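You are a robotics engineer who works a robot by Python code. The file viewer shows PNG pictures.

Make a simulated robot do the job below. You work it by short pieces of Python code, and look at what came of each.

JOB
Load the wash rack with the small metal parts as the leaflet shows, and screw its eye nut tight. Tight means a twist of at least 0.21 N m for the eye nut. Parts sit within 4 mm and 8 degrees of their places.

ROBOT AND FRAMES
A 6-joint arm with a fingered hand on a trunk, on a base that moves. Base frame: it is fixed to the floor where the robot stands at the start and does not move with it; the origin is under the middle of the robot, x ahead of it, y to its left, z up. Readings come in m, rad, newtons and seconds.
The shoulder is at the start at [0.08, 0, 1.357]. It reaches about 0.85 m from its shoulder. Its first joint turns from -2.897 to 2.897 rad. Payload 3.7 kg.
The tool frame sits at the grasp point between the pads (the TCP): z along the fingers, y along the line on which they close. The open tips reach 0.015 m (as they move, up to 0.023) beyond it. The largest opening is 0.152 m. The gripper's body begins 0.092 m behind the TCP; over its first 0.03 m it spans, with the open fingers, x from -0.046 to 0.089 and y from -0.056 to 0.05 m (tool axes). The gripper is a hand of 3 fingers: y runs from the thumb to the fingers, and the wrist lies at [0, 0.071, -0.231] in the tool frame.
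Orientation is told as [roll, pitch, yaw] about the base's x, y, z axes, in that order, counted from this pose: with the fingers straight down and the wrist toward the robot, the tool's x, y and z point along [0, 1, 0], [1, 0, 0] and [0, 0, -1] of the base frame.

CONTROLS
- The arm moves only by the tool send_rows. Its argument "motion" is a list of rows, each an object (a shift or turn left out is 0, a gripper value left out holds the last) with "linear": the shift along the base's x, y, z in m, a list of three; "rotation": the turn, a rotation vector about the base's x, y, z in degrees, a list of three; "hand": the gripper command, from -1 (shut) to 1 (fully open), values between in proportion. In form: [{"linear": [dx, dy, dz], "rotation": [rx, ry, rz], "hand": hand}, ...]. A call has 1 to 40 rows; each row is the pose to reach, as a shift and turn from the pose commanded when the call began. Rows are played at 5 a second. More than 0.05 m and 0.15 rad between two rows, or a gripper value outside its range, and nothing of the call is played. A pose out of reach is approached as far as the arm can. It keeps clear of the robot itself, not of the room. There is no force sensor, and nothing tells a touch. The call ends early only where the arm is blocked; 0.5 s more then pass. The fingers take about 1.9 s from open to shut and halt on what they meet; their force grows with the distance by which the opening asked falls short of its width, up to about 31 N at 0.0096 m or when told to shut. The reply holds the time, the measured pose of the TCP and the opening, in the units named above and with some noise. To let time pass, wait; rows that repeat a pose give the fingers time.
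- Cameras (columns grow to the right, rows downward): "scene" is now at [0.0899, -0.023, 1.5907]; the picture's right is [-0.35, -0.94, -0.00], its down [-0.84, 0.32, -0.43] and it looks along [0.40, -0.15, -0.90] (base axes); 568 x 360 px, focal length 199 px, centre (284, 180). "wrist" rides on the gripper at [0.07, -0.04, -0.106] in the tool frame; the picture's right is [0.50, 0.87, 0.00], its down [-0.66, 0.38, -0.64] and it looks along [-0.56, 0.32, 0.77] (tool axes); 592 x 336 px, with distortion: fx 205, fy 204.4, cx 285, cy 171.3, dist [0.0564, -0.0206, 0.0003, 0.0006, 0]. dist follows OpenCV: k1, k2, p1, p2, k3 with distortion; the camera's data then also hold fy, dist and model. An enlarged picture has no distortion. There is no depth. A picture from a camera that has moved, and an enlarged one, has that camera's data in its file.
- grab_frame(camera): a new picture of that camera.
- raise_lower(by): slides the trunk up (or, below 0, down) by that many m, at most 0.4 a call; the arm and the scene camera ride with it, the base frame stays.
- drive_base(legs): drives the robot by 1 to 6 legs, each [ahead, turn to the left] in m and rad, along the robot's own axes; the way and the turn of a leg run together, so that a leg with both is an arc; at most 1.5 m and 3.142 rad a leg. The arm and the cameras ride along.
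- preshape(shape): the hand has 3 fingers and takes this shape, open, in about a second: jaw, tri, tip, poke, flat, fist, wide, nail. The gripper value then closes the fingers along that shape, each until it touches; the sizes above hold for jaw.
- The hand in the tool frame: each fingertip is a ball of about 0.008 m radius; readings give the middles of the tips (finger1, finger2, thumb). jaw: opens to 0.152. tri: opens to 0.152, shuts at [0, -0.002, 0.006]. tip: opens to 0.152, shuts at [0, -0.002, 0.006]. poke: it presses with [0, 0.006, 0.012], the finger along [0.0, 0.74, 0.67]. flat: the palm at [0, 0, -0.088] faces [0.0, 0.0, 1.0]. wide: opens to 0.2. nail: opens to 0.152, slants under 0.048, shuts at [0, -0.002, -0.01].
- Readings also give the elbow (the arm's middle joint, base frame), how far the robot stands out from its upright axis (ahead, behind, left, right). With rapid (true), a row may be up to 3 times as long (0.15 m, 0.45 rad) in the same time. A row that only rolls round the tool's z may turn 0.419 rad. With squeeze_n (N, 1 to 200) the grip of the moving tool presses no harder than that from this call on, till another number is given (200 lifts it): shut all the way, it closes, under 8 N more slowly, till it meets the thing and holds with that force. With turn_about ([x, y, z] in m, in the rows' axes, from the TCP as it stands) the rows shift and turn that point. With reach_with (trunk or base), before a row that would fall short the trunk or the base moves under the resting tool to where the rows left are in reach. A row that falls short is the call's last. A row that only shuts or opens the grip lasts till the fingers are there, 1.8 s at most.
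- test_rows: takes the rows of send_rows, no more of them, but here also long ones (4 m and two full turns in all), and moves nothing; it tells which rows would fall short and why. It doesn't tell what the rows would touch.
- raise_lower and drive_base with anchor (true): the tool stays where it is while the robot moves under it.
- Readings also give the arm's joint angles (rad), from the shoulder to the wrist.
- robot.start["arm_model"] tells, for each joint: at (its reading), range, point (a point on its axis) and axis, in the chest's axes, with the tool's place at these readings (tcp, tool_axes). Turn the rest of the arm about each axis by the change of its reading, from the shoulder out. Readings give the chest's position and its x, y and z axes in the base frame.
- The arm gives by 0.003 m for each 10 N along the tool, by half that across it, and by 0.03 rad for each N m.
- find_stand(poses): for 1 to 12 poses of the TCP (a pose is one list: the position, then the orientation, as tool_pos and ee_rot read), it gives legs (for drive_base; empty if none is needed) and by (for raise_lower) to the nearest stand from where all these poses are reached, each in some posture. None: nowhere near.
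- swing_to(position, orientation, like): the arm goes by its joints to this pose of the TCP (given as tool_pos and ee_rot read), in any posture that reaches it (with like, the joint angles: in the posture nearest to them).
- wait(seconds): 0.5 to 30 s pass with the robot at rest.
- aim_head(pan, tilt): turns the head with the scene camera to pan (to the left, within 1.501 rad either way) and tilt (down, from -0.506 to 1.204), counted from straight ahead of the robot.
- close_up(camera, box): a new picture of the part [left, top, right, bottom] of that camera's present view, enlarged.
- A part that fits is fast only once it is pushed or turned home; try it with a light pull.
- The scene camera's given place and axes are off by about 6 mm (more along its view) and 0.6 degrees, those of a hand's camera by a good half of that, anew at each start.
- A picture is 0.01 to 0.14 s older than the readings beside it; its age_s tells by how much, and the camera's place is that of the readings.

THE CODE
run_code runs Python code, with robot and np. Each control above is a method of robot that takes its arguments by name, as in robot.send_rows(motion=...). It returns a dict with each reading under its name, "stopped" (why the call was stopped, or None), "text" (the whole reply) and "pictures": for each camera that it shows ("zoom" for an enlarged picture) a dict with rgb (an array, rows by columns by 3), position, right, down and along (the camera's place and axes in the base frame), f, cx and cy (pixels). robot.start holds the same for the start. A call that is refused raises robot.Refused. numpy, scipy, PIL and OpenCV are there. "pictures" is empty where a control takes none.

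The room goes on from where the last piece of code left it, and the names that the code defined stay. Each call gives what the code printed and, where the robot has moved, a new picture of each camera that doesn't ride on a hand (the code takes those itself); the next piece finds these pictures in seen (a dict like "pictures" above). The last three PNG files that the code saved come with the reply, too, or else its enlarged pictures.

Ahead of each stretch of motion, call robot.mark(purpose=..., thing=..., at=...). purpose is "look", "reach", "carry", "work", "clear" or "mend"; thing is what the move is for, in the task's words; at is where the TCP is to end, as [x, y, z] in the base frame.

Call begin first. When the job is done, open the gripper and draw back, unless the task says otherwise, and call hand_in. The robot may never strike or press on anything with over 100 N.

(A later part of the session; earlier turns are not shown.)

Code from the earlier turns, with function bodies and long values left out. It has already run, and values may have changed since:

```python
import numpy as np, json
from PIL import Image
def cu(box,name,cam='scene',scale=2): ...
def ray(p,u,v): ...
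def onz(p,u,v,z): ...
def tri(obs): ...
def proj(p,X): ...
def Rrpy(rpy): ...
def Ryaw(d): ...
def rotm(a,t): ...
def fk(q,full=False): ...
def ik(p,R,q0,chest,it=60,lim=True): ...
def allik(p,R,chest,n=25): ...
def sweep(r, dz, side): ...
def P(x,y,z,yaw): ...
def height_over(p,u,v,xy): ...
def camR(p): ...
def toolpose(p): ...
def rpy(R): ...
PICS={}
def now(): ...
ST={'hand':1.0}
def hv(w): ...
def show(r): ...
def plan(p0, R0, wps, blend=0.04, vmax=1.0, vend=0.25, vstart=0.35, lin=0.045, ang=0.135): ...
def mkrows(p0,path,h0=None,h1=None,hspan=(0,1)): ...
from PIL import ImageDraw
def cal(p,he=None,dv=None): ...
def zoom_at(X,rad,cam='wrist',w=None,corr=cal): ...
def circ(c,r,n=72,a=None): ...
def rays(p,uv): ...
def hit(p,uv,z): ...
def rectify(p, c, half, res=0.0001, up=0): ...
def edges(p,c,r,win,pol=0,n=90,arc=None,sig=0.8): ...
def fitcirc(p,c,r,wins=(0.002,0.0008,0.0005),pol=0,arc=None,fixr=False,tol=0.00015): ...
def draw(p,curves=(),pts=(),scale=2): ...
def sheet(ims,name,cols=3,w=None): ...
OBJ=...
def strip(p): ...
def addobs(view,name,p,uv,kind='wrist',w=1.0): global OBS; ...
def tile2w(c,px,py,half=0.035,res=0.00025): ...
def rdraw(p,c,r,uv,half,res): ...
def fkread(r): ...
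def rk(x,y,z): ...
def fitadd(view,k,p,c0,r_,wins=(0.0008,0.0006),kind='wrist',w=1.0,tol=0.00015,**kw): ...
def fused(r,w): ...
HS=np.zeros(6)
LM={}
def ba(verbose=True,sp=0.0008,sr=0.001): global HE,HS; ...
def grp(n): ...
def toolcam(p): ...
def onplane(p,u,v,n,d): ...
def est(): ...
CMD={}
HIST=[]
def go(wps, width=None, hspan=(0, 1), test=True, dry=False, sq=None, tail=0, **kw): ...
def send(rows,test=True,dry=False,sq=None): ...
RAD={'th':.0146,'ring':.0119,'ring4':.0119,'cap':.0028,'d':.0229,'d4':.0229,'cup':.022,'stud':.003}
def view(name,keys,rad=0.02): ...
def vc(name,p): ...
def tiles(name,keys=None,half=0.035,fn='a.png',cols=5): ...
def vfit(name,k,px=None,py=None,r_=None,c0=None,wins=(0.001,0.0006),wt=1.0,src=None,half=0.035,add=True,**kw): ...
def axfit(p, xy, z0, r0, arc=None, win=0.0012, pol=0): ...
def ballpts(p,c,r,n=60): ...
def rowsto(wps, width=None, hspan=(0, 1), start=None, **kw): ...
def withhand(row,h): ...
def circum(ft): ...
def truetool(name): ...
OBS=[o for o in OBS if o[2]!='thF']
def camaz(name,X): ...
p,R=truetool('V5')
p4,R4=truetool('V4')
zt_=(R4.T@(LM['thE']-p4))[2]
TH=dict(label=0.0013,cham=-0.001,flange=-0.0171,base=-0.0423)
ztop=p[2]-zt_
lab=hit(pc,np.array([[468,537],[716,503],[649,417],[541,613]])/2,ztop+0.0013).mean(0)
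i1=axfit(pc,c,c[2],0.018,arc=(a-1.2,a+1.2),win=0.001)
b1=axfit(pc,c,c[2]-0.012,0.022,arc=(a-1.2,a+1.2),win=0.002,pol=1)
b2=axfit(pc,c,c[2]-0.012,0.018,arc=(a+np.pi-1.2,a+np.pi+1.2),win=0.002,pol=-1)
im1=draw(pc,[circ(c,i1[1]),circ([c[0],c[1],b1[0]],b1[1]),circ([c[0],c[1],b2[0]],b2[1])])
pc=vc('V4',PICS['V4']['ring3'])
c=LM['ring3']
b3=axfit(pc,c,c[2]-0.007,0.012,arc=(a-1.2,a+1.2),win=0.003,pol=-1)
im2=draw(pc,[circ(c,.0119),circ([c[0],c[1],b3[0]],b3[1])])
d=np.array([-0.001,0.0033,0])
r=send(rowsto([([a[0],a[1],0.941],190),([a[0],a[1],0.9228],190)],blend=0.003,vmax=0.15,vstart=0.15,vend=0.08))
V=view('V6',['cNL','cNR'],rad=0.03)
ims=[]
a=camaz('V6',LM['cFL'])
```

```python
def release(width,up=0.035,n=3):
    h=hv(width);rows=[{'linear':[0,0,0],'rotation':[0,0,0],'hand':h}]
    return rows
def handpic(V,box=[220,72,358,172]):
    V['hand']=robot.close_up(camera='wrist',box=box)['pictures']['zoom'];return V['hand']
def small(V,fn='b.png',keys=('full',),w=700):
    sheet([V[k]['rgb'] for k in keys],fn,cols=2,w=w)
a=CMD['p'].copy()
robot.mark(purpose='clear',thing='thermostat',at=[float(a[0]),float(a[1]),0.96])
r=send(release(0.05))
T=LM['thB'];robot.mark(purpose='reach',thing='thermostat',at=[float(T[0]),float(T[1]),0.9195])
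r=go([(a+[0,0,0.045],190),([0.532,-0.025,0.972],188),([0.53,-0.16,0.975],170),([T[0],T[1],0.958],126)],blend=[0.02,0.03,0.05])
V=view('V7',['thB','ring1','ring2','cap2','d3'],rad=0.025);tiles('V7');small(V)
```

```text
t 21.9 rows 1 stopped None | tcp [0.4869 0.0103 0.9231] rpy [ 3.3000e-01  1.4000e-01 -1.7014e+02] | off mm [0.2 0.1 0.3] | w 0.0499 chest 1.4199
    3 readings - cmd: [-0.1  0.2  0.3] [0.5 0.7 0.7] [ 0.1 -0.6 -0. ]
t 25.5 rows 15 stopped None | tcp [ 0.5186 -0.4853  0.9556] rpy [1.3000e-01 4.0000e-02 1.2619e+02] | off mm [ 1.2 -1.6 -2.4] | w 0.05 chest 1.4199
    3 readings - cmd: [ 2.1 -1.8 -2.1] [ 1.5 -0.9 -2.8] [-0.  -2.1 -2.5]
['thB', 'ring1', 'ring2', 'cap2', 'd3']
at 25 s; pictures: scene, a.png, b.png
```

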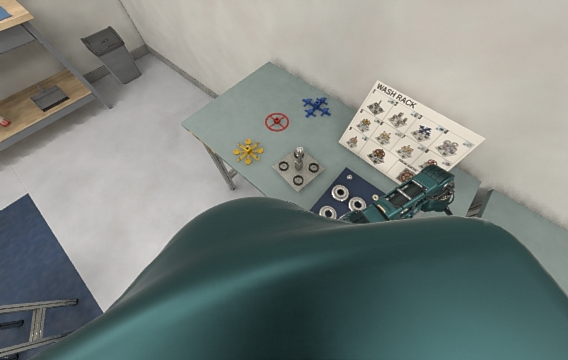

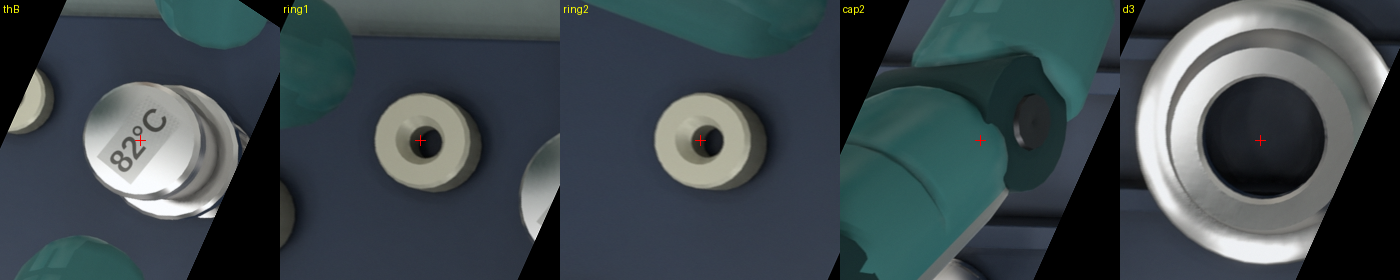

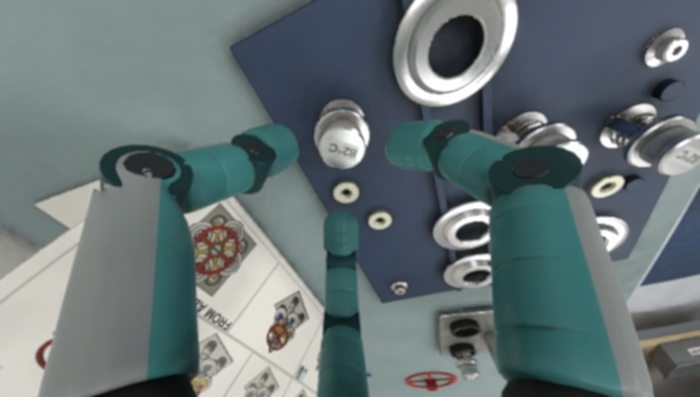

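```python
ims=[]
for k in ('thB','ring1','ring2','d3'): vfit('V7',k,wt=0.7)
ba(False)
def offs(name):
    p,R=truetool(name);return p-CMD['p']
def grab(T,z,yaw,off,sq=15,nat=(0.002,-0.0004),above=0.02,vmax=0.5):
    R=Ryaw(yaw);g=np.array([T[0],T[1],z])-R@np.array([nat[0],nat[1],0])-off
    wps=[(g+[0,0,above],yaw),(g,yaw)] if CMD['p'][2]-g[2]>above+0.003 else [(g,yaw)]
    rows=rowsto(wps,blend=0.012,vmax=vmax,vend=0.12)
    rows.append(withhand(rows[-1],-1))
    r=send(rows,sq=sq);print(r['fingertips'],circum(r['fingertips']));return r
print(LM['thB'],offs('V7'))
r=grab(LM['thB'],LM['thB'][2]-0.0003,126,offs('V7'))
V=view('V8',['ring1','ring2','d3'],rad=0.025);handpic(V)
for k in ('ring1','ring2','d3'): vfit('V8',k,wt=0.7,wins=(0.0015,0.0006))
ba(False)
def th_inhand(name,ztop,c0=None):
    V=PICS[name];p,R=truetool(name);pc=vc(name,V['hand']);c0=p+R@[0.002,-0.0004,0] if c0 is None else c0
    a=camaz(name,c0);out={}
    for k,r0,hw in (('flange',.0189,.8),('cham',.0147,.6),('base',.01688,1.2)):
        c,rr,uv=fitcirc(pc,[c0[0],c0[1],ztop+TH[k]],r0,wins=(0.001,0.0005),arc=(a-hw,a+hw),fixr=True);out[k]=c
        print(k,c.round(4),'tool',(R.T@(c-p)).round(4),len(uv))
    return out,draw(pc,[circ(out['flange'],.0189),circ(out['cham'],.0147),circ(out['base'],.01688)],scale=1)
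o,im=th_inhand('V8',LM['thB'][2]);im.save('a.png');print(LM['thB'],truetool('V8')[0])
```

```text
V7 thB [ 0.5172 -0.4842  0.9194] dia 29.41 63
V7 ring1 [ 0.5399 -0.4216  0.8791] dia 23.84 90
V7 ring2 [ 0.5223 -0.3737  0.8791] dia 23.91 90
V7 d3 [ 0.4371 -0.5012  0.8899] dia 45.79 61
cost 27.1 HE mm [-1.01  4.08  7.49] deg [-0.102 -0.346  0.207] sd [0.73 1.85 2.12] [0.069 0.101 0.109] | in tool [-7.38  3.09  3.11]
[ 0.51736567 -0.48367901  0.91934454] [ 0.00127643 -0.00135229 -0.00201696]
t 27.8 rows 4 stopped None | tcp [ 0.5185 -0.4813  0.9209] rpy [1.3000e-01 1.1000e-01 1.2623e+02] | off mm [ 1.  -0.5 -0.1] | w 0.0262 chest 1.4199
    3 readings - cmd: [ 1.3 -0.1 -0.6] [ 1.4 -1.1  0. ] [ 0.3 -0.3  0.3]
[[0.0171, 0.009, 0.006], [-0.0163, 0.0083, 0.0057], [0.0007, -0.0225, 0.0061]] (array([ 0.00063254, -0.00244567]), np.float64(0.02005443971614313))
V8 ring1 [ 0.5397 -0.4211  0.879 ] dia 23.53 35
V8 ring2 [ 0.5225 -0.3745  0.879 ] dia 23.85 89
V8 d3 [ 0.4371 -0.502   0.8898] dia 46.57 31
cost 34.9 HE mm [-1.22  4.02  7.53] deg [-0.113 -0.33   0.215] sd [0.72 1.84 2.12] [0.067 0.099 0.105] | in tool [-7.46  2.91  3.19]
flange [ 0.5184 -0.4837  0.902 ] tool [ 0.0017 -0.0022  0.0192] 89
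cham [ 0.5185 -0.4835  0.9181] tool [ 0.0015 -0.0021  0.0031] 89
base [ 0.5182 -0.4841  0.8768] tool [ 0.0021 -0.0023  0.0444] 90
[ 0.51748326 -0.48382026  0.91910932] [ 0.51850144 -0.48085617  0.92123492]
at 28 s; pictures: scene, a.png
```

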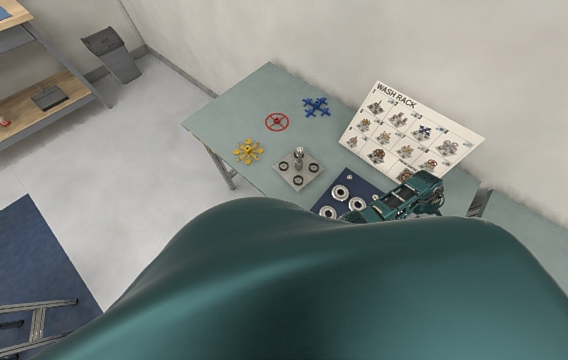

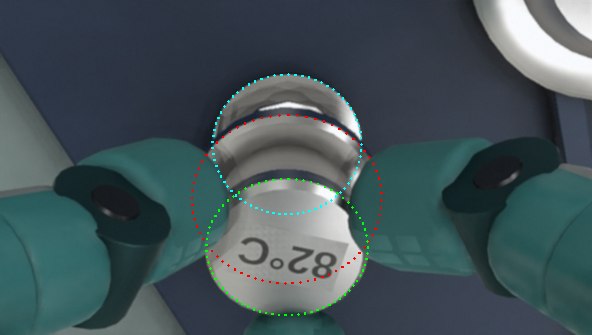

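```python
OBS=[x for x in OBS if not(x[0]=='V8' and x[2] in('ring1','d3'))]
def vfit(name,k,px=None,py=None,r_=None,c0=None,wins=(0.0015,0.0006),wt=0.7,src=None,half=0.035,add=True,minn=55,**kw):
    p=PICS[name][src or k];pc=vc(name,p);base=LM.get(k,OBJ.get(k))
    if c0 is None: c0=tile2w(base,px,py,half,half/140) if px is not None else base
    try: c,rr,uv=fitcirc(pc,c0,r_ or RAD[grp(k)],wins=wins,**kw)
    except Exception as e: print(name,k,'failed');return None,None
    ok=len(uv)>=minn
    if add and ok: addobs(name,k,p,proj(pc,c)[0],w=wt)
    print(name,k,c.round(4),'d mm',((c-base)[:2]*1000).round(1),'dia',round(rr*2000,2),len(uv),'' if ok else 'REJECT');ims.append(rdraw(pc,c,rr,uv,rr*1.4+.002,(rr*1.4+.002)/80))
    return c,rr
OFF=np.array([0.0004,-0.0003,0.0001])
p,R=truetool('V8');inh=R.T@(o['base']-p);ztool=p[2]-LM['thB'][2];print(inh,ztool)
def above(c,z,yaw,inh): return np.array([c[0],c[1],z])-Ryaw(yaw)@np.array([inh[0],inh[1],0])-OFF
c=LM['cFR'];h=above(c,0.944,126,inh);a=CMD['p'].copy()
robot.mark(purpose='carry',thing='thermostat',at=[float(h[0]),float(h[1]),0.923])
r=go([(a+[0,0,0.045],126),(h+[0.002,-0.03,0.02],126),(h,126)],blend=[0.03,0.03],vend=0.1)
V=view('V9',['cNR','cNL'],rad=0.03);handpic(V)
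ims=[]
for k in ('cNR','cNL'):
    if k in V: vfit('V9',k)
a=camaz('V9',c);cc,_=vfit('V9','cFR',r_=0.022,arc=(a-1.5,a+1.5),src='hand',fixr=True)
ba(False)
o,im=th_inhand('V9',truetool('V9')[0][2]-ztool,truetool('V9')[0]+R@inh)
print('cup',LM['cFR'],'shift',((LM['cFR']-o['base'])[:2]*1000).round(2),'off',offs('V9'))
sheet([im]+ims,'a.png',cols=2)
```

```text
[ 0.00206384 -0.0023117   0.0444344 ] 0.0021255955623955547
t 30.9 rows 13 stopped None | tcp [ 0.472  -0.082   0.9435] rpy [1.4000e-01 1.1000e-01 1.2622e+02] | off mm [-0.7  1.6 -0.4] | w 0.0253 chest 1.4199
    3 readings - cmd: [-0.5  0.8  0.4] [-0.3  2.9 -1.1] [-1.4  1.1 -0.4]
V9 cNR [ 0.3767 -0.0717  0.8878] d mm [-1.3  0.4] dia 44.41 57 
V9 cNL [0.3928 0.023  0.8878] d mm [-0.2  0.1] dia 42.74 41 REJECT
V9 cFR [ 0.4712 -0.087   0.8878] d mm [-1.6  0. ] dia 44.0 84 
cost 29.1 HE mm [-1.49  4.37  7.87] deg [-0.107 -0.275  0.127] sd [0.61 1.81 2.1 ] [0.065 0.083 0.086] | in tool [-8.02  2.92  3.22]
flange [ 0.4728 -0.0857  0.9244] tool [ 0.002  -0.0028  0.0192] 59
cham [ 0.4706 -0.0847  0.9405] tool [ 0.0032 -0.0007  0.0031] 36
base [ 0.4722 -0.0845  0.8992] tool [ 0.0018 -0.0014  0.0444] 32
cup [ 0.47250725 -0.08656075  0.88748059] shift [ 0.32 -2.08] off [ 6.60176259e-05  1.43944816e-03 -2.47440080e-04]
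at 31 s; pictures: scene, a.png
```

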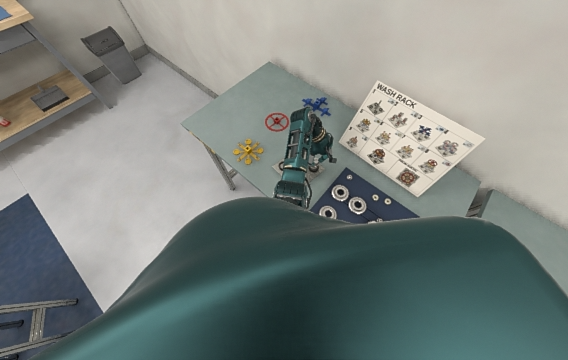

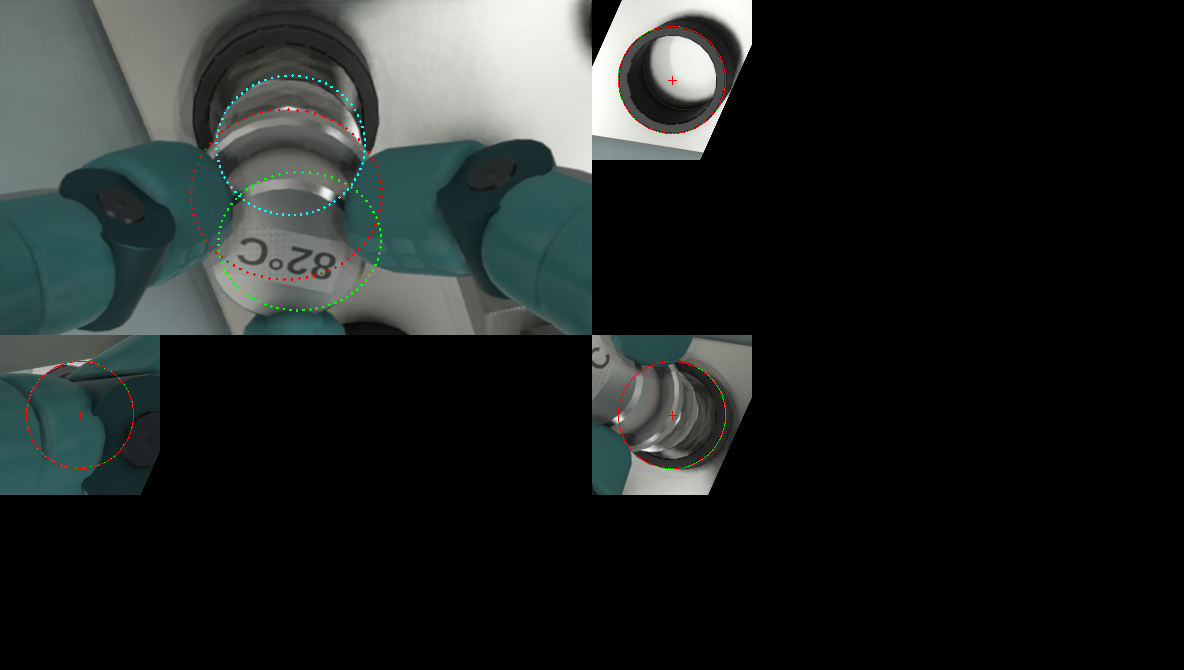

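```python
def pair(n1,n2,fn='a.png',crop=(150,0,450,335),sc=2):
    out=[]
    for n in (n1,n2):
        im=Image.fromarray(PICS[n]['hand']['rgb']).crop(crop);im=im.resize((im.width*sc,im.height*sc),Image.BICUBIC);d=ImageDraw.Draw(im)
        for y in range(0,im.height,50): d.line([0,y,8,y],fill='yellow');d.line([im.width//2-3,y,im.width//2+3,y],fill='red')
        out.append(im)
    sheet(out,fn,cols=2)
pair('V8','V9')
o8,_=th_inhand('V8',LM['thB'][2],truetool('V8')[0]+truetool('V8')[1]@[0.0012,-0.002,0])
for n in ('V4','V5','V6','V7','V8','V9'):
    tp=truetool(n)[0];h=[x for x in HIST if np.allclose(x['w']['position'],PICS[n]['full']['position'])][0];print(n,((tp-h['cp'])*1000).round(2))
```

```text
flange [ 0.5187 -0.4833  0.9018] tool [ 0.0011 -0.0021  0.0196] 90
cham [ 0.5188 -0.483   0.9179] tool [ 0.0009 -0.0019  0.0035] 90
base [ 0.5184 -0.4836  0.8766] tool [ 0.0015 -0.0022  0.0448] 90
V4 [ 0.34 -0.63 -0.25]
V5 [ 0.03 -0.48 -0.13]
V6 [-0.07 -0.1  -0.05]
V7 [ 1.36 -1.55 -2.19]
V8 [ 0.86 -0.08  0.37]
V9 [ 0.07  1.44 -0.25]
at 31 s; pictures: a.png
```

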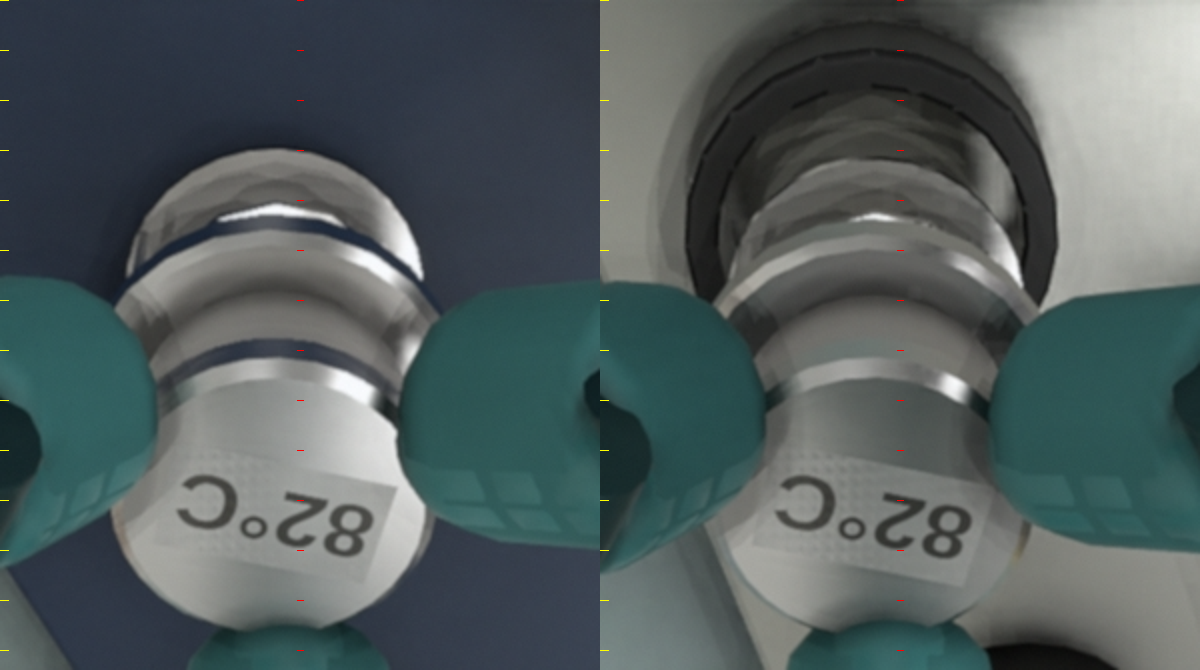

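```python
p,R=truetool('V9');pc=vc('V9',V['hand']);a=camaz('V9',LM['cFR'])
b0=p+R@[0.00045,-0.0016,0.0448]
cb,rr,uv=fitcirc(pc,b0,.01688,wins=(0.0005,0.0004),arc=(a-1.1,a+1.1),fixr=True);inh=R.T@(cb-p);print(inh,len(uv))
ztool=truetool('V8')[0][2]-LM['thB'][2]
OFF=np.array([0.0002,-0.0001,0.0])
zs=LM['thB'][2]+0.0023+ztool-0.0006
g=np.array([LM['cFR'][0],LM['cFR'][1],zs])-(R@inh)*[1,1,0]-OFF;print(g,CMD['p'])
r=send(rowsto([([g[0],g[1],0.938],126),(g,126)],blend=0.003,vmax=0.15,vstart=0.1,vend=0.08))
V=view('V10',['cNR'],rad=0.03);handpic(V);pair('V9','V10',sc=1)
```

```text
[ 0.00044811 -0.00154949  0.0447999 ] 70
[ 0.47178562 -0.08481284  0.92312775] [ 0.47276436 -0.08361407  0.9439    ]
t 32.2 rows 4 stopped None | tcp [ 0.4714 -0.0879  0.9313] rpy [ -0.33   0.23 125.98] | off mm [-0.4 -3.1  8.1] | w 0.0261 chest 1.4201
    3 readings - cmd: [-0.8 -2.8  8.6] [-0.2 -3.3  8. ] [-0.2 -3.2  7.8]
at 32 s; pictures: scene, a.png
```

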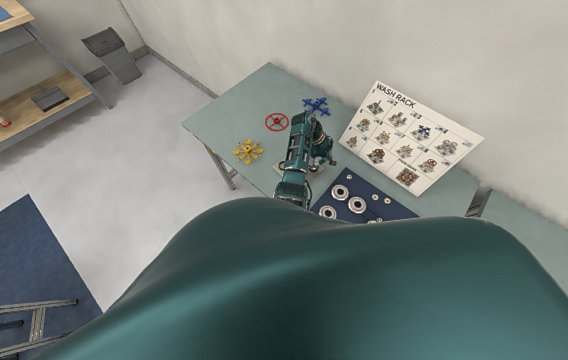

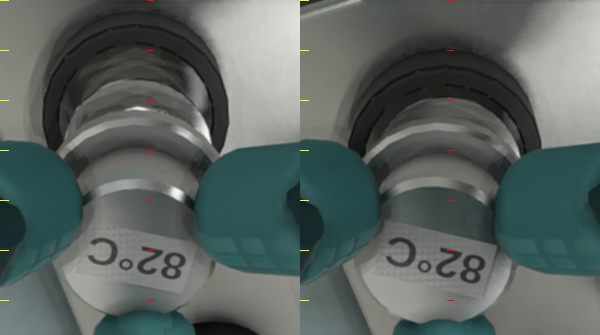

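```python
print(r['text'])
s=robot.grab_frame(camera='scene')['pictures']['scene']
z=zoom_at([.45,-.05,1.02],0.02,cam='scene',w=s,corr=lambda p:cal(p,HS))
im=draw(cal(z,HS),[np.linspace(LM['stud'],LM['stud']-[0,0,.15],20)]);im.save('a.png')
Image.fromarray(V['full']['rgb']).resize((1184,672),Image.LANCZOS).save('b.png')
p,R=truetool('V10');print('stud in tool',R.T@(LM['stud']-p))
```

```text
time_s: 32.2
tool_pos: [0.4716, -0.0881, 0.9311]
ee_rot: [-0.006, 0.004, 2.198]
gripper_width: 0.0261
shape: jaw
fingertips: [[0.0157, 0.0091, 0.0051], [-0.0146, 0.0086, 0.005], [0.0007, -0.0225, 0.0061]]
joint angles: [0.527, 0.55, 0.0, 1.201, -0.698, -1.634, -1.772]
elbow: [0.201, -0.1585, 1.1482]
joints allow a turn about the tool's z of: [1.222, -1.047]
trunk travel left (down, up): [-0.78, 0.06]
robot x, y, heading: [-0.0166, -0.3293, 1.041]
stands out: [0.542, 0.268, 0.304, 0.368]
chest position: [-0.0228, -0.3327, 1.4201]
chest axes: [[0.5047, 0.8633, 0.0024], [-0.8633, 0.5047, -0.0007], [-0.0018, -0.0017, 1.0]]
head pan, tilt: [-0.363, 1.122]
stud in tool [-0.00172808  0.06796934 -0.09200086]
at 32 s; pictures: a.png, b.png
```

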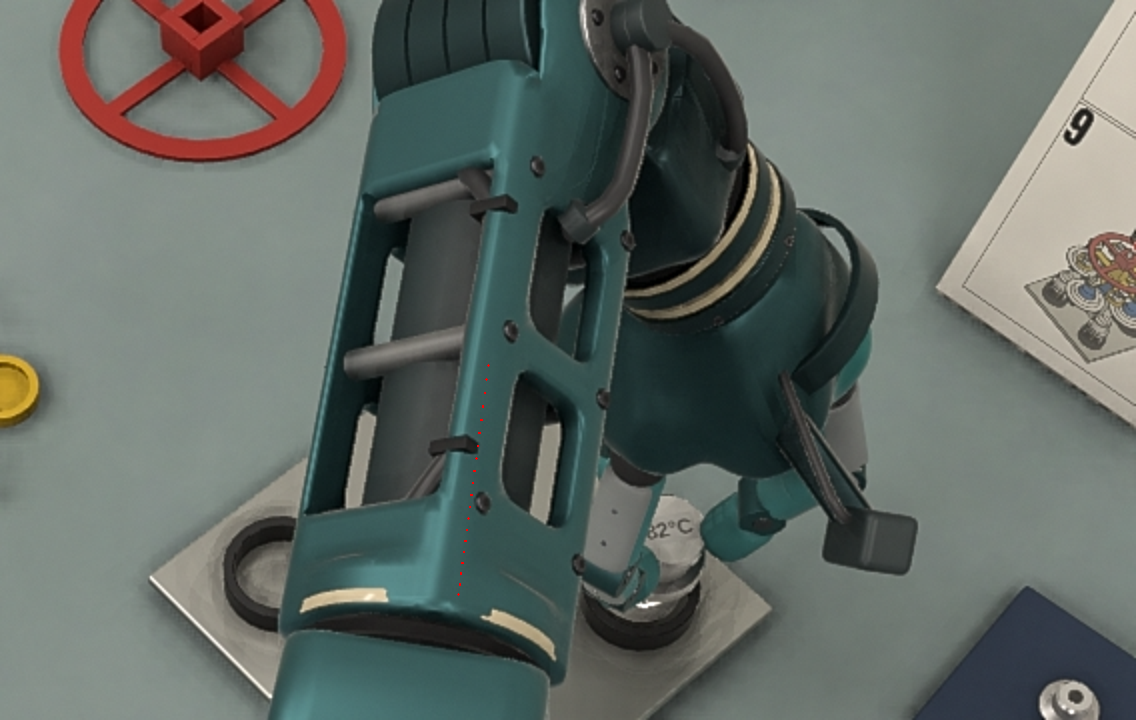

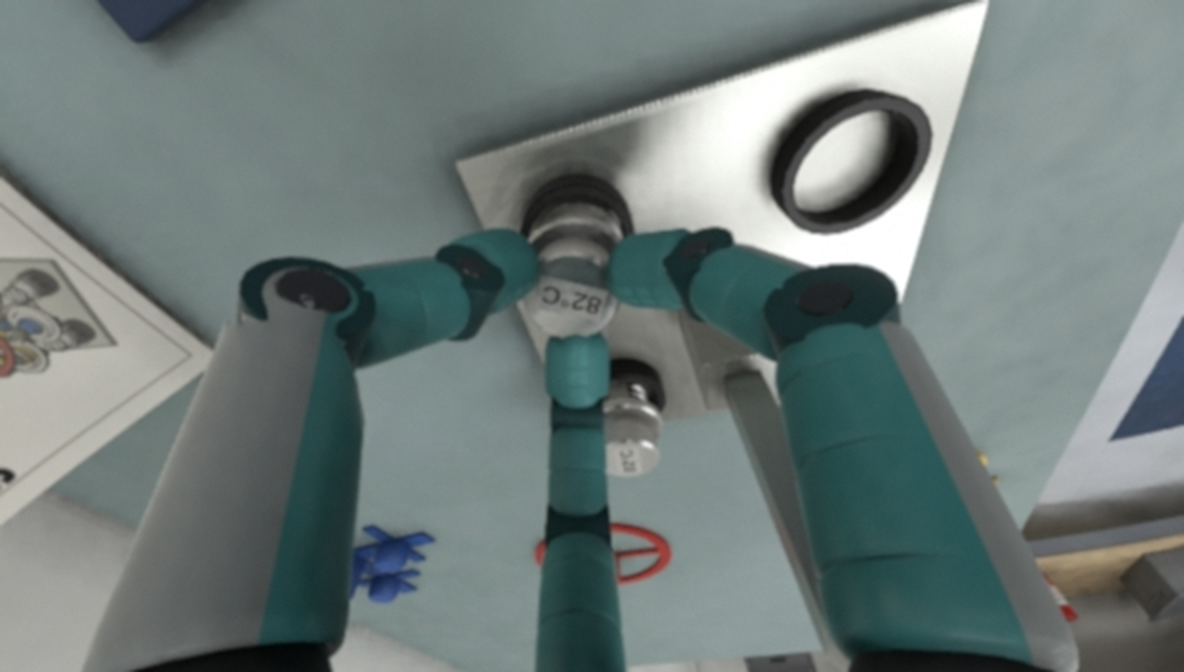

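```python
ims=[];vfit('V10','cNR',wins=(0.002,0.0006))
a=camaz('V10',LM['cFR']);vfit('V10','cFR',r_=0.022,arc=(a-1.5,a+1.5),src='hand',fixr=True,wins=(0.002,0.0006));ba(False)
p,R=truetool('V10');print(p,rpy(R),LM['cFR'])
z=robot.close_up(camera='wrist',box=[240,82,338,138])['pictures']['zoom'];pc=vc('V10',z)
b=p+R@inh;print('base if unslipped',b,(b-LM['cFR'])*1000)
im=Image.fromarray((255*(z['rgb']/255.)**0.6).astype(np.uint8));z2=dict(pc);z2['rgb']=np.array(im)
draw(z2,[circ(LM['cFR'],.0184,36),circ(b,.0169,36),circ(b+[0,0,.0252],.0189,36)]).save('a.png')
z=zoom_at([.47,-.087,.89],0.01,cam='scene',corr=lambda p:cal(p,HS))
Image.fromarray((255*(z['rgb']/255.)**0.6).astype(np.uint8)).crop((204,120,364,230)).resize((1120,770),Image.BICUBIC).save('b.png')
```

```text
V10 cNR [ 0.3763 -0.0716  0.8875] d mm [-1.4 -0. ] dia 44.24 69 
V10 cFR [ 0.4713 -0.0873  0.8875] d mm [-1.2 -0.7] dia 44.0 78 
cost 31.3 HE mm [-1.49  4.57  8.13] deg [-0.11  -0.236  0.083] sd [0.56 1.79 2.09] [0.064 0.077 0.079] | in tool [-8.31  3.07  3.29]
[ 0.47220886 -0.08753905  0.93105717] [ -0.34631351   0.23480647 125.99805936] [ 0.47220432 -0.08652019  0.88752082]
base if unslipped [ 0.47308404 -0.0890454   0.88626211] [ 0.87972062 -2.52521662 -1.25870606]
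at 32 s; pictures: a.png, b.png
```

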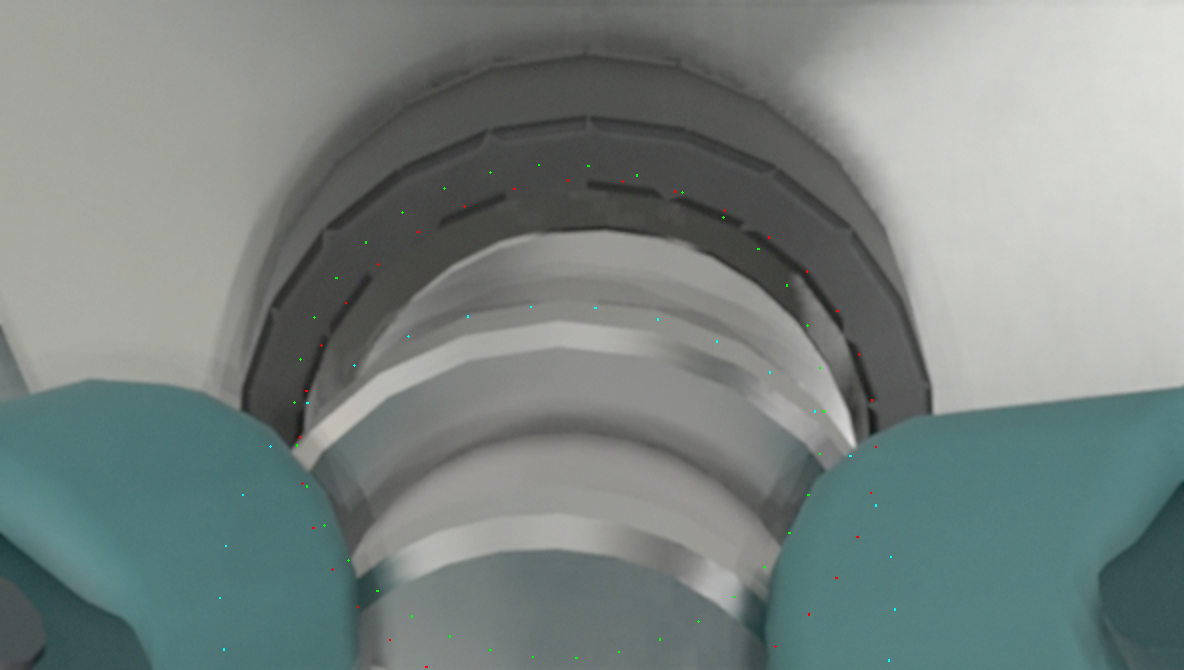

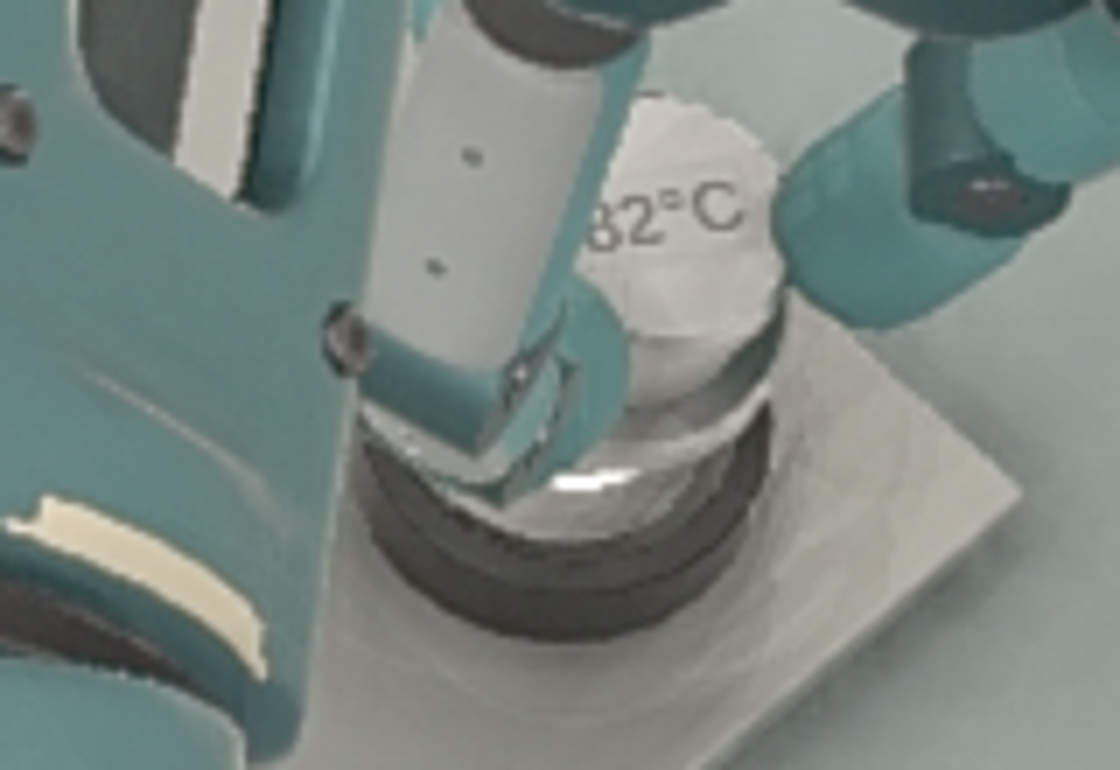

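```python
for h in HIST:
    rr=h['r'];C=np.array(rr['chest axes']);print(rr['time_s'],rr['chest position'],round(np.degrees(np.arctan2(C[0,1],C[0,0])),3),C[2,:2],rr['robot x, y, heading'])
robot.mark(purpose='mend',thing='thermostat',at=[0.472,-0.085,0.939])
a=CMD['p'].copy()
r=send(rowsto([([a[0],a[1]-0.0015,0.939],126)],vmax=0.15,vstart=0.15,vend=0.08))
V=view('V11',['cNR'],rad=0.03);handpic(V)
ims=[];vfit('V11','cNR',wins=(0.002,0.0006))
a=camaz('V11',LM['cFR']);vfit('V11','cFR',r_=0.022,arc=(a-1.5,a+1.5),src='hand',fixr=True,wins=(0.002,0.0006));ba(False)
p,R=truetool('V11');print(p,rpy(R),LM['cFR'],offs('V11'))
z=robot.close_up(camera='wrist',box=[240,82,338,138])['pictures']['zoom'];V['z']=z;pc=vc('V11',z)
b=p+R@inh;print('base if unslipped',b,(b-LM['cFR'])*1000)
def gam(p,g=0.6):
    q=dict(p);q['rgb']=(255*(p['rgb']/255.)**g).astype(np.uint8);return q
draw(gam(pc),[circ(LM['cFR'],.0184,36),circ(b,.0169,36),circ(b+[0,0,.0252],.0189,36)]).save('a.png')
```

```text
13.2 [-0.0207, -0.33, 1.4199] 59.709 [0.0001 0.    ] [-0.0165, -0.3292, 1.041]
16.0 [-0.0206, -0.3302, 1.4199] 59.709 [ 0.0002 -0.0001] [-0.0165, -0.3292, 1.041]
19.0 [-0.0207, -0.3298, 1.4199] 59.709 [0.0002 0.0001] [-0.0165, -0.3292, 1.041]
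20.5 [-0.0208, -0.33, 1.4199] 59.709 [0.0001 0.    ] [-0.0165, -0.3292, 1.041]
21.9 [-0.0207, -0.33, 1.4199] 59.709 [0.0001 0.    ] [-0.0165, -0.3292, 1.041]
25.5 [-0.0207, -0.33, 1.4199] 59.709 [0.0002 0.0001] [-0.0165, -0.3292, 1.041]
27.8 [-0.0207, -0.3301, 1.4199] 59.709 [0.0002 0.    ] [-0.0165, -0.3292, 1.041]
30.9 [-0.0208, -0.33, 1.4199] 59.709 [0.0001 0.    ] [-0.0165, -0.3292, 1.041]
32.2 [-0.0228, -0.3327, 1.4201] 59.689 [-0.0018 -0.0017] [-0.0166, -0.3293, 1.041]
t 33.3 rows 3 stopped None | tcp [ 0.4716 -0.0873  0.939 ] rpy [9.0000e-02 6.0000e-02 1.2621e+02] | off mm [-0.2 -1.   0. ] | w 0.0256 chest 1.4193
    3 readings - cmd: [ 0.4 -1.5 -0.1] [-0.5 -0.3  0.2] [-0.6 -1.1 -0.1]
V11 cNR [ 0.3771 -0.0717  0.8875] d mm [-0.3 -0.2] dia 43.97 74 
V11 cFR [ 0.4716 -0.0869  0.8875] d mm [-0.6 -0.4] dia 44.0 87 
cost 31.7 HE mm [-1.5   4.67  8.18] deg [-0.107 -0.226  0.069] sd [0.54 1.79 2.09] [0.063 0.073 0.075] | in tool [-8.4   3.12  3.26]
[ 0.47190165 -0.08717181  0.93927145] [8.21312217e-02 6.17769947e-02 1.26221030e+02] [ 0.47210022 -0.08649802  0.88751754] [ 0.00011603 -0.00085897  0.00027145]
base if unslipped [ 0.47243248 -0.08876356  0.89447394] [ 0.33226315 -2.26553923  6.95640334]
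at 33 s; pictures: scene, a.png
```

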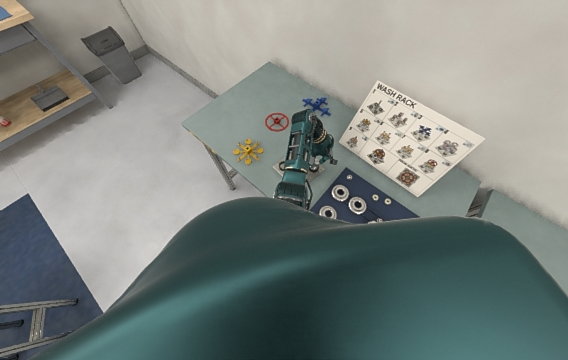

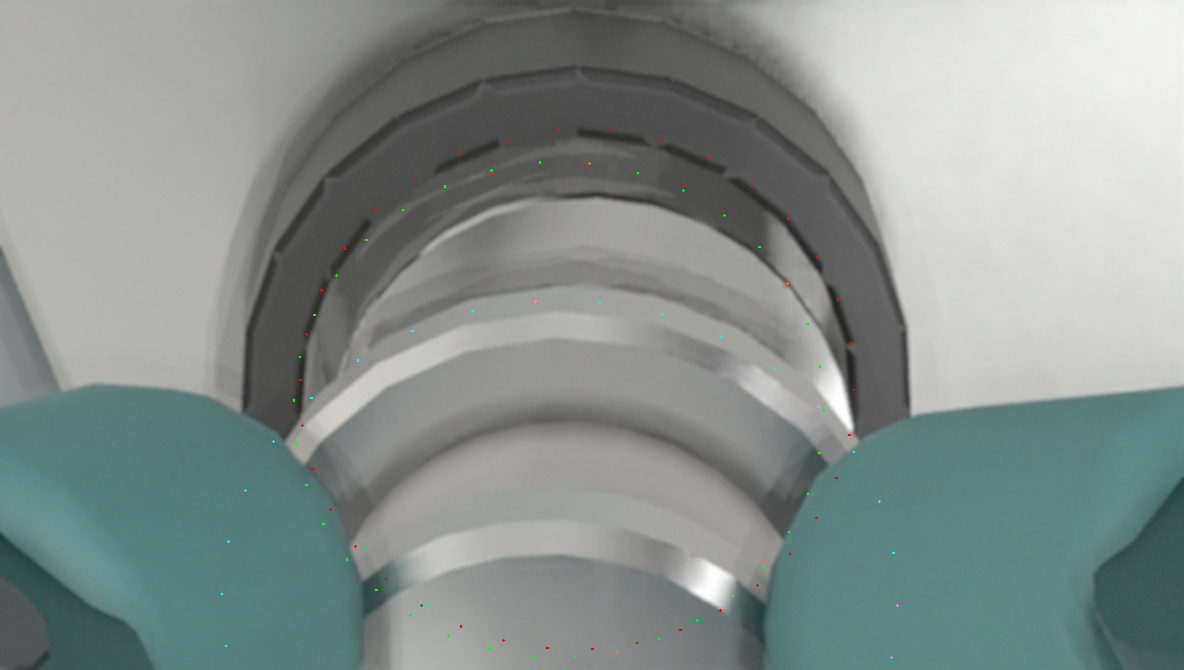

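```python
b0=b+np.array([-0.0005,0.0027,0.0])
cb,rr,uv=fitcirc(pc,b0,.01688,wins=(0.0007,0.0004),arc=(a-1.1,a+1.1),fixr=True);print((cb-LM['cFR'])*1000,len(uv))
d=(LM['cFR']-cb)*[1,1,0]
if np.linalg.norm(d)<0.001:
    g=CMD['p']+d*0.5;g[2]=0.9236
    r=send(rowsto([(g,126)],vmax=0.1,vstart=0.1,vend=0.07))
    V=view('V12',['cNR'],rad=0.03);handpic(V);pair('V11','V12',sc=1)
```

```text
[-0.33322125  0.4853326   6.95640334] 73
t 34.6 rows 4 stopped None | tcp [ 0.4723 -0.0862  0.9231] rpy [5.0000e-02 8.0000e-02 1.2622e+02] | off mm [ 0.3  0.3 -0.5] | w 0.0257 chest 1.4193
    3 readings - cmd: [ 1.3 -0.1 -1. ] [-0.6  0.6 -0.6] [ 0.3  0.4 -0.1]
at 35 s; pictures: scene, a.png
```

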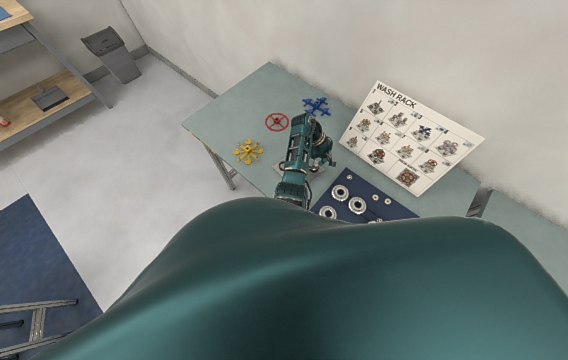

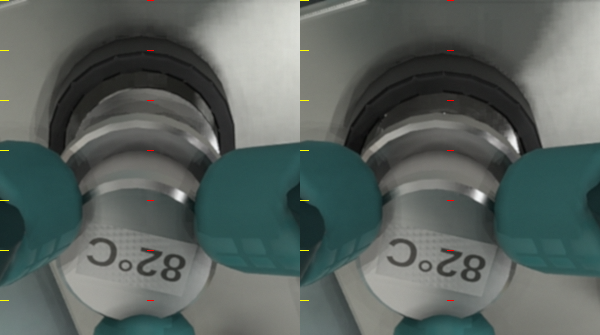

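```python
def leave(thing,width,z):
    a=CMD['p'].copy();robot.mark(purpose='clear',thing=thing,at=[float(a[0]),float(a[1]),z]);send(release(width),test=False);return a
def reach(thing,T,z): robot.mark(purpose='reach',thing=thing,at=[float(T[0]),float(T[1]),float(z)])
a=leave('thermostat',0.05,0.965)
T=LM['thC'];reach('thermostat',T,0.919)
r=go([(a+[0,0,0.047],126),([T[0]+0.004,T[1]+0.015,0.975],135),([T[0],T[1],0.955],135)],blend=[0.025,0.02],vend=0.12)
V=view('V13',['thC','ring3','d2','cap4','cap2'],rad=0.025);ims=[]
for k in V:
    if k!='full':vfit('V13',k)
sheet([V['full']['rgb']]+[np.hstack([np.array(i) for i in ims[:3]])],'a.png',cols=2)
```

```text
t 36.0 rows 1 stopped None | tcp [ 0.4718 -0.0869  0.9224] rpy [1.0000e-01 5.0000e-02 1.2618e+02] | off mm [-0.1 -0.4 -1.2] | w 0.0494 chest 1.4193
    3 readings - cmd: [ 0.9 -0.5 -1.5] [-1.   0.1 -1.1] [-0.3 -0.6 -1.1]
t 38.9 rows 12 stopped None | tcp [ 0.3954 -0.4171  0.9539] rpy [ 5.0000e-02 -8.0000e-02  1.3486e+02] | off mm [ 0.7 -0.6 -1.1] | w 0.0495 chest 1.4193
    3 readings - cmd: [ 0.2  0.  -0.6] [ 1.3 -0.8 -0.7] [ 0.5 -0.9 -1.9]
V13 thC [ 0.3951 -0.4165  0.9189] d mm [0.4 0.1] dia 29.09 59 
V13 ring3 [ 0.3267 -0.3317  0.8786] d mm [-0.4  0.8] dia 22.52 88 
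V13 d2 [ 0.4419 -0.3308  0.8894] d mm [-0.1 -0. ] dia 45.9 60 
V13 cap4 [ 0.3135 -0.4437  0.8834] d mm [ 0.3 -0.3] dia 5.04 76 
V13 cap2 [ 0.445  -0.4343  0.8834] d mm [-0.1  0. ] dia 5.86 71
at 39 s; pictures: scene, a.png
```

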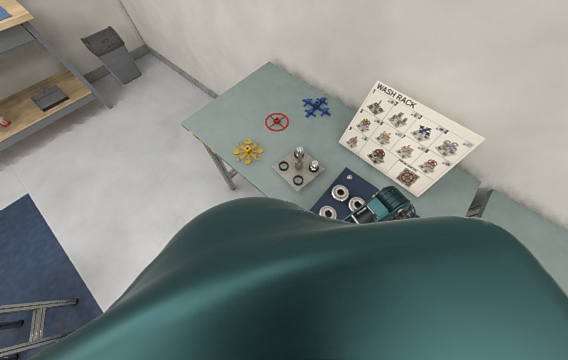

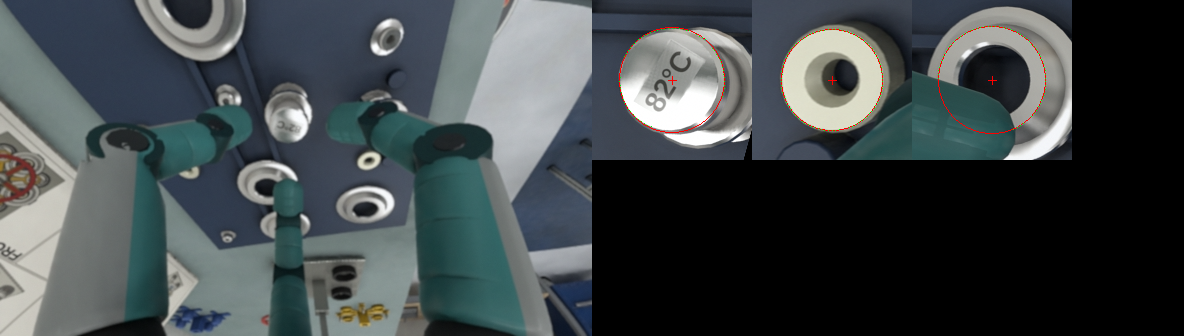

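```python
OBS=[x for x in OBS if not(x[0]=='V13' and x[2] in('ring3','cap4'))]
ba(False);print(offs('V13'))
OFF=np.array([0.0003,-0.0002,-0.0007])
r=grab(LM['thC'],LM['thC'][2]+0.0002,135,OFF,nat=(0.001,-0.001),vmax=0.4)
V=view('V14',['d2','cap2'],rad=0.025);handpic(V);ims=[]
for k in ('d2',):vfit('V14',k)
ba(False)
p,R=truetool('V14');ztool=p[2]-LM['thC'][2];print('ztool',ztool)
o,im=th_inhand('V14',LM['thC'][2],p+R@np.r_[circum(r['fingertips'])[0],0]);im.save('a.png')
inh=R.T@(o['base']-p)
if 0.023<r['gripper_width']<0.03 and np.linalg.norm(inh[:2])<0.004:
    c=LM['cNL'];h=above(c,0.941+ztool,155,inh);a=CMD['p'].copy()
    robot.mark(purpose='carry',thing='thermostat',at=[float(h[0]),float(h[1]),0.921])
    r=go([(a+[0,0,0.06],135),([0.368,-0.13,1.045],156),([h[0]-0.004,h[1]+0.002,1.048],155),([h[0],h[1],0.99],155),(h,155)],blend=[0.04,0.05,0.02,0.01],vend=0.1)
    V=view('V15',['cNR','cFL'],rad=0.03);handpic(V);pair('V14','V15','b.png');small(V,'c.png')
```

```text
cost 32.8 HE mm [-1.42  4.73  8.17] deg [-0.095 -0.234  0.063] sd [0.52 1.78 2.09] [0.06  0.07  0.072] | in tool [-8.4   3.21  3.21]
[ 0.00055401 -0.00071698 -0.00083856]
t 41.1 rows 4 stopped None | tcp [ 0.3956 -0.4147  0.919 ] rpy [ 1.0000e-01 -1.0000e-01  1.3492e+02] | off mm [ 1.   0.1 -0.8] | w 0.0241 chest 1.4193
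    3 readings - cmd: [ 0.9 -0.2 -0.2] [ 1.5 -0.1 -0.6] [ 0.7  0.8 -1.4]
[[0.018, 0.0107, 0.0052], [-0.0177, 0.011, 0.0059], [0.0005, -0.0206, 0.0066]] (array([6.04029715e-05, 1.87953610e-04]), np.float64(0.020792601108237423))
V14 d2 [ 0.4413 -0.3315  0.8894] d mm [-0.6 -0.8] dia 45.7 57 
cost 33.1 HE mm [-1.49  4.71  8.18] deg [-0.097 -0.237  0.064] sd [0.51 1.78 2.08] [0.059 0.069 0.07 ] | in tool [-8.42  3.14  3.24]
ztool 0.0006538287998694159
flange [ 0.3952 -0.4139  0.9017] tool [-0.      0.0009  0.0178] 90
cham [ 0.3953 -0.4134  0.9178] tool [-0.0004  0.0012  0.0017] 86
base [ 0.395  -0.4146  0.8765] tool [0.0007 0.0005 0.043 ] 90
t 45.0 rows 17 stopped None | tcp [0.3907 0.024  0.9413] rpy [1.8000e-01 4.0000e-02 1.5503e+02] | off mm [-1.7 -0.  -1. ] | w 0.0242 chest 1.4193
    3 readings - cmd: [-2.3 -0.5 -0.1] [-0.8  0.7 -1.5] [-1.9 -0.2 -1.5]
at 45 s; pictures: scene, a.png, b.png, c.png
```

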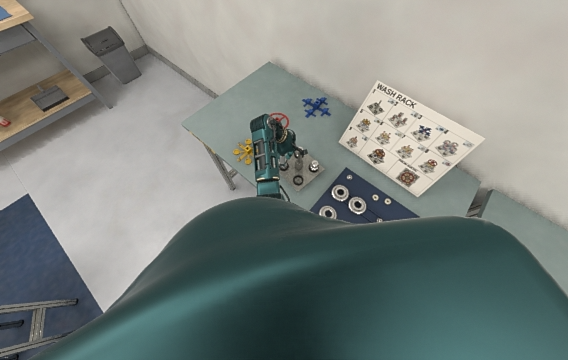

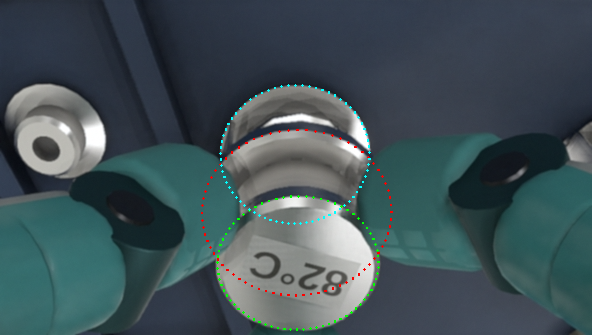

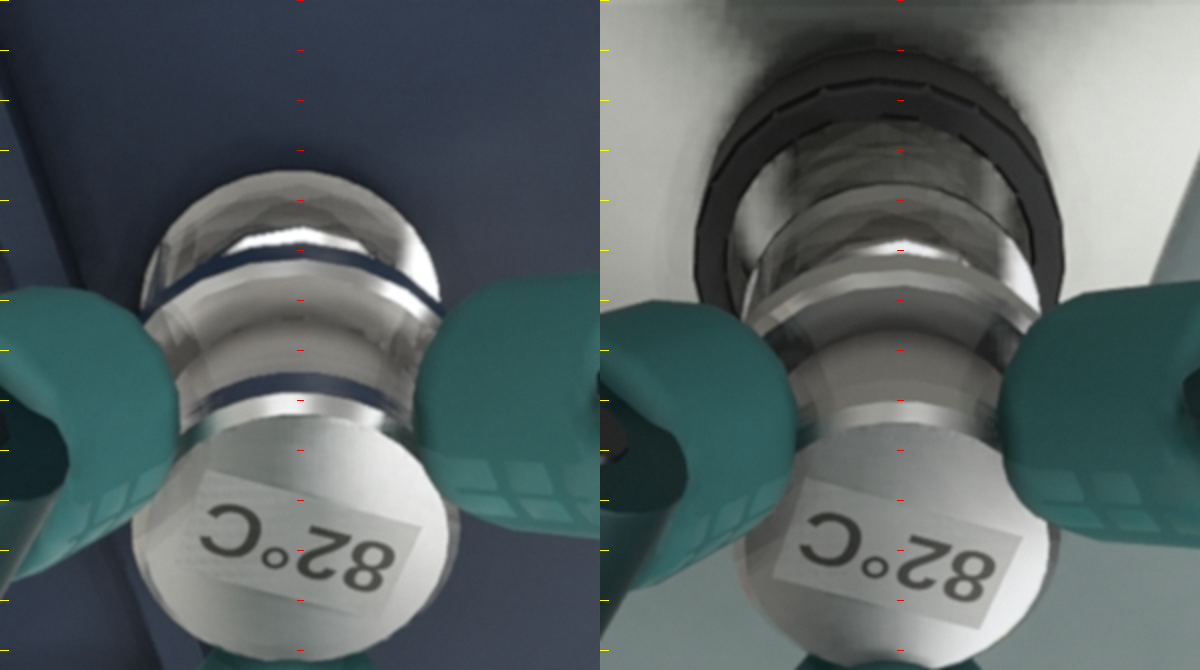

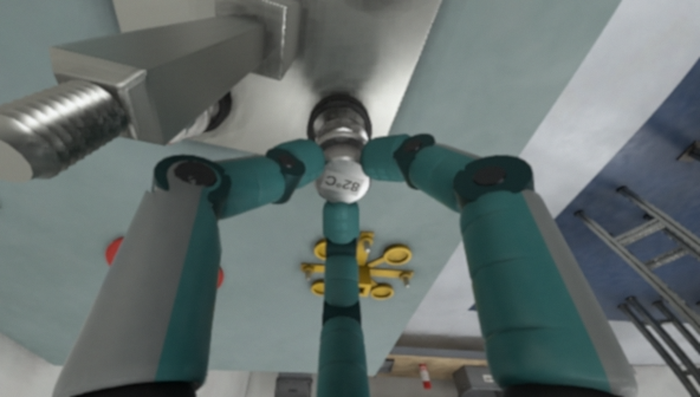

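```python
def cupview(name,k):
    a=camaz(name,LM[k]);cc,_=vfit(name,k,r_=0.022,arc=(a-1.5,a+1.5),src='hand',fixr=True,wins=(0.0025,0.0006));return cc
def basefit(name,guess):
    p,R=truetool(name);pc=vc(name,PICS[name]['hand']);a=camaz(name,p)
    cb,rr,uv=fitcirc(pc,p+R@guess,.01688,wins=(0.0007,0.0004),arc=(a-1.1,a+1.1),fixr=True)
    print('base',cb.round(4),'tool',(R.T@(cb-p)*1000).round(2),len(uv));return cb,R.T@(cb-p),draw(gam(pc),[circ(cb,.01688,48)],scale=1)
V['post']=robot.close_up(camera='wrist',box=[0,0,260,170])['pictures']['zoom']
ims=[];cupview('V15','cNL');ba(False);print(offs('V15'))
cb,inh2,im=basefit('V15',inh+np.array([-0.0012,0.0007,0]))
r=robot.wait(seconds=0.6);ST['last']=r
V=view('V16',[]);handpic(V);cupview('V16','cNL');ba(False);print(offs('V16'))
cb,inh2,im2=basefit('V16',inh2);print((LM['cNL']-cb)*1000)
sheet([im,im2,PICS['V15']['post']['rgb']],'a.png',cols=2)
```

```text
V15 cNL [0.3913 0.0226 0.8874] d mm [-0.7 -0.8] dia 44.0 76 
cost 33.7 HE mm [-1.52  4.84  8.22] deg [-0.092 -0.219  0.04 ] sd [0.5  1.78 2.08] [0.059 0.067 0.067] | in tool [-8.55  3.17  3.19]
[-0.0011433  0.0004931 -0.0008112]
base [0.3903 0.0257 0.8986] tool [-0.8   1.31 42.95] 79
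V16 cNL [0.3913 0.0228 0.8874] d mm [-0.5 -0.5] dia 44.0 77 
cost 34.0 HE mm [-1.55  4.91  8.24] deg [-0.09  -0.21   0.027] sd [0.49 1.77 2.08] [0.059 0.066 0.064] | in tool [-8.62  3.19  3.16]
[-0.00128969  0.00037345 -0.00057961]
base [0.3902 0.0257 0.8988] tool [-0.9   1.32 42.95] 78
[  1.45110951  -2.3110893  -11.38351659]
at 46 s; pictures: scene, a.png
```

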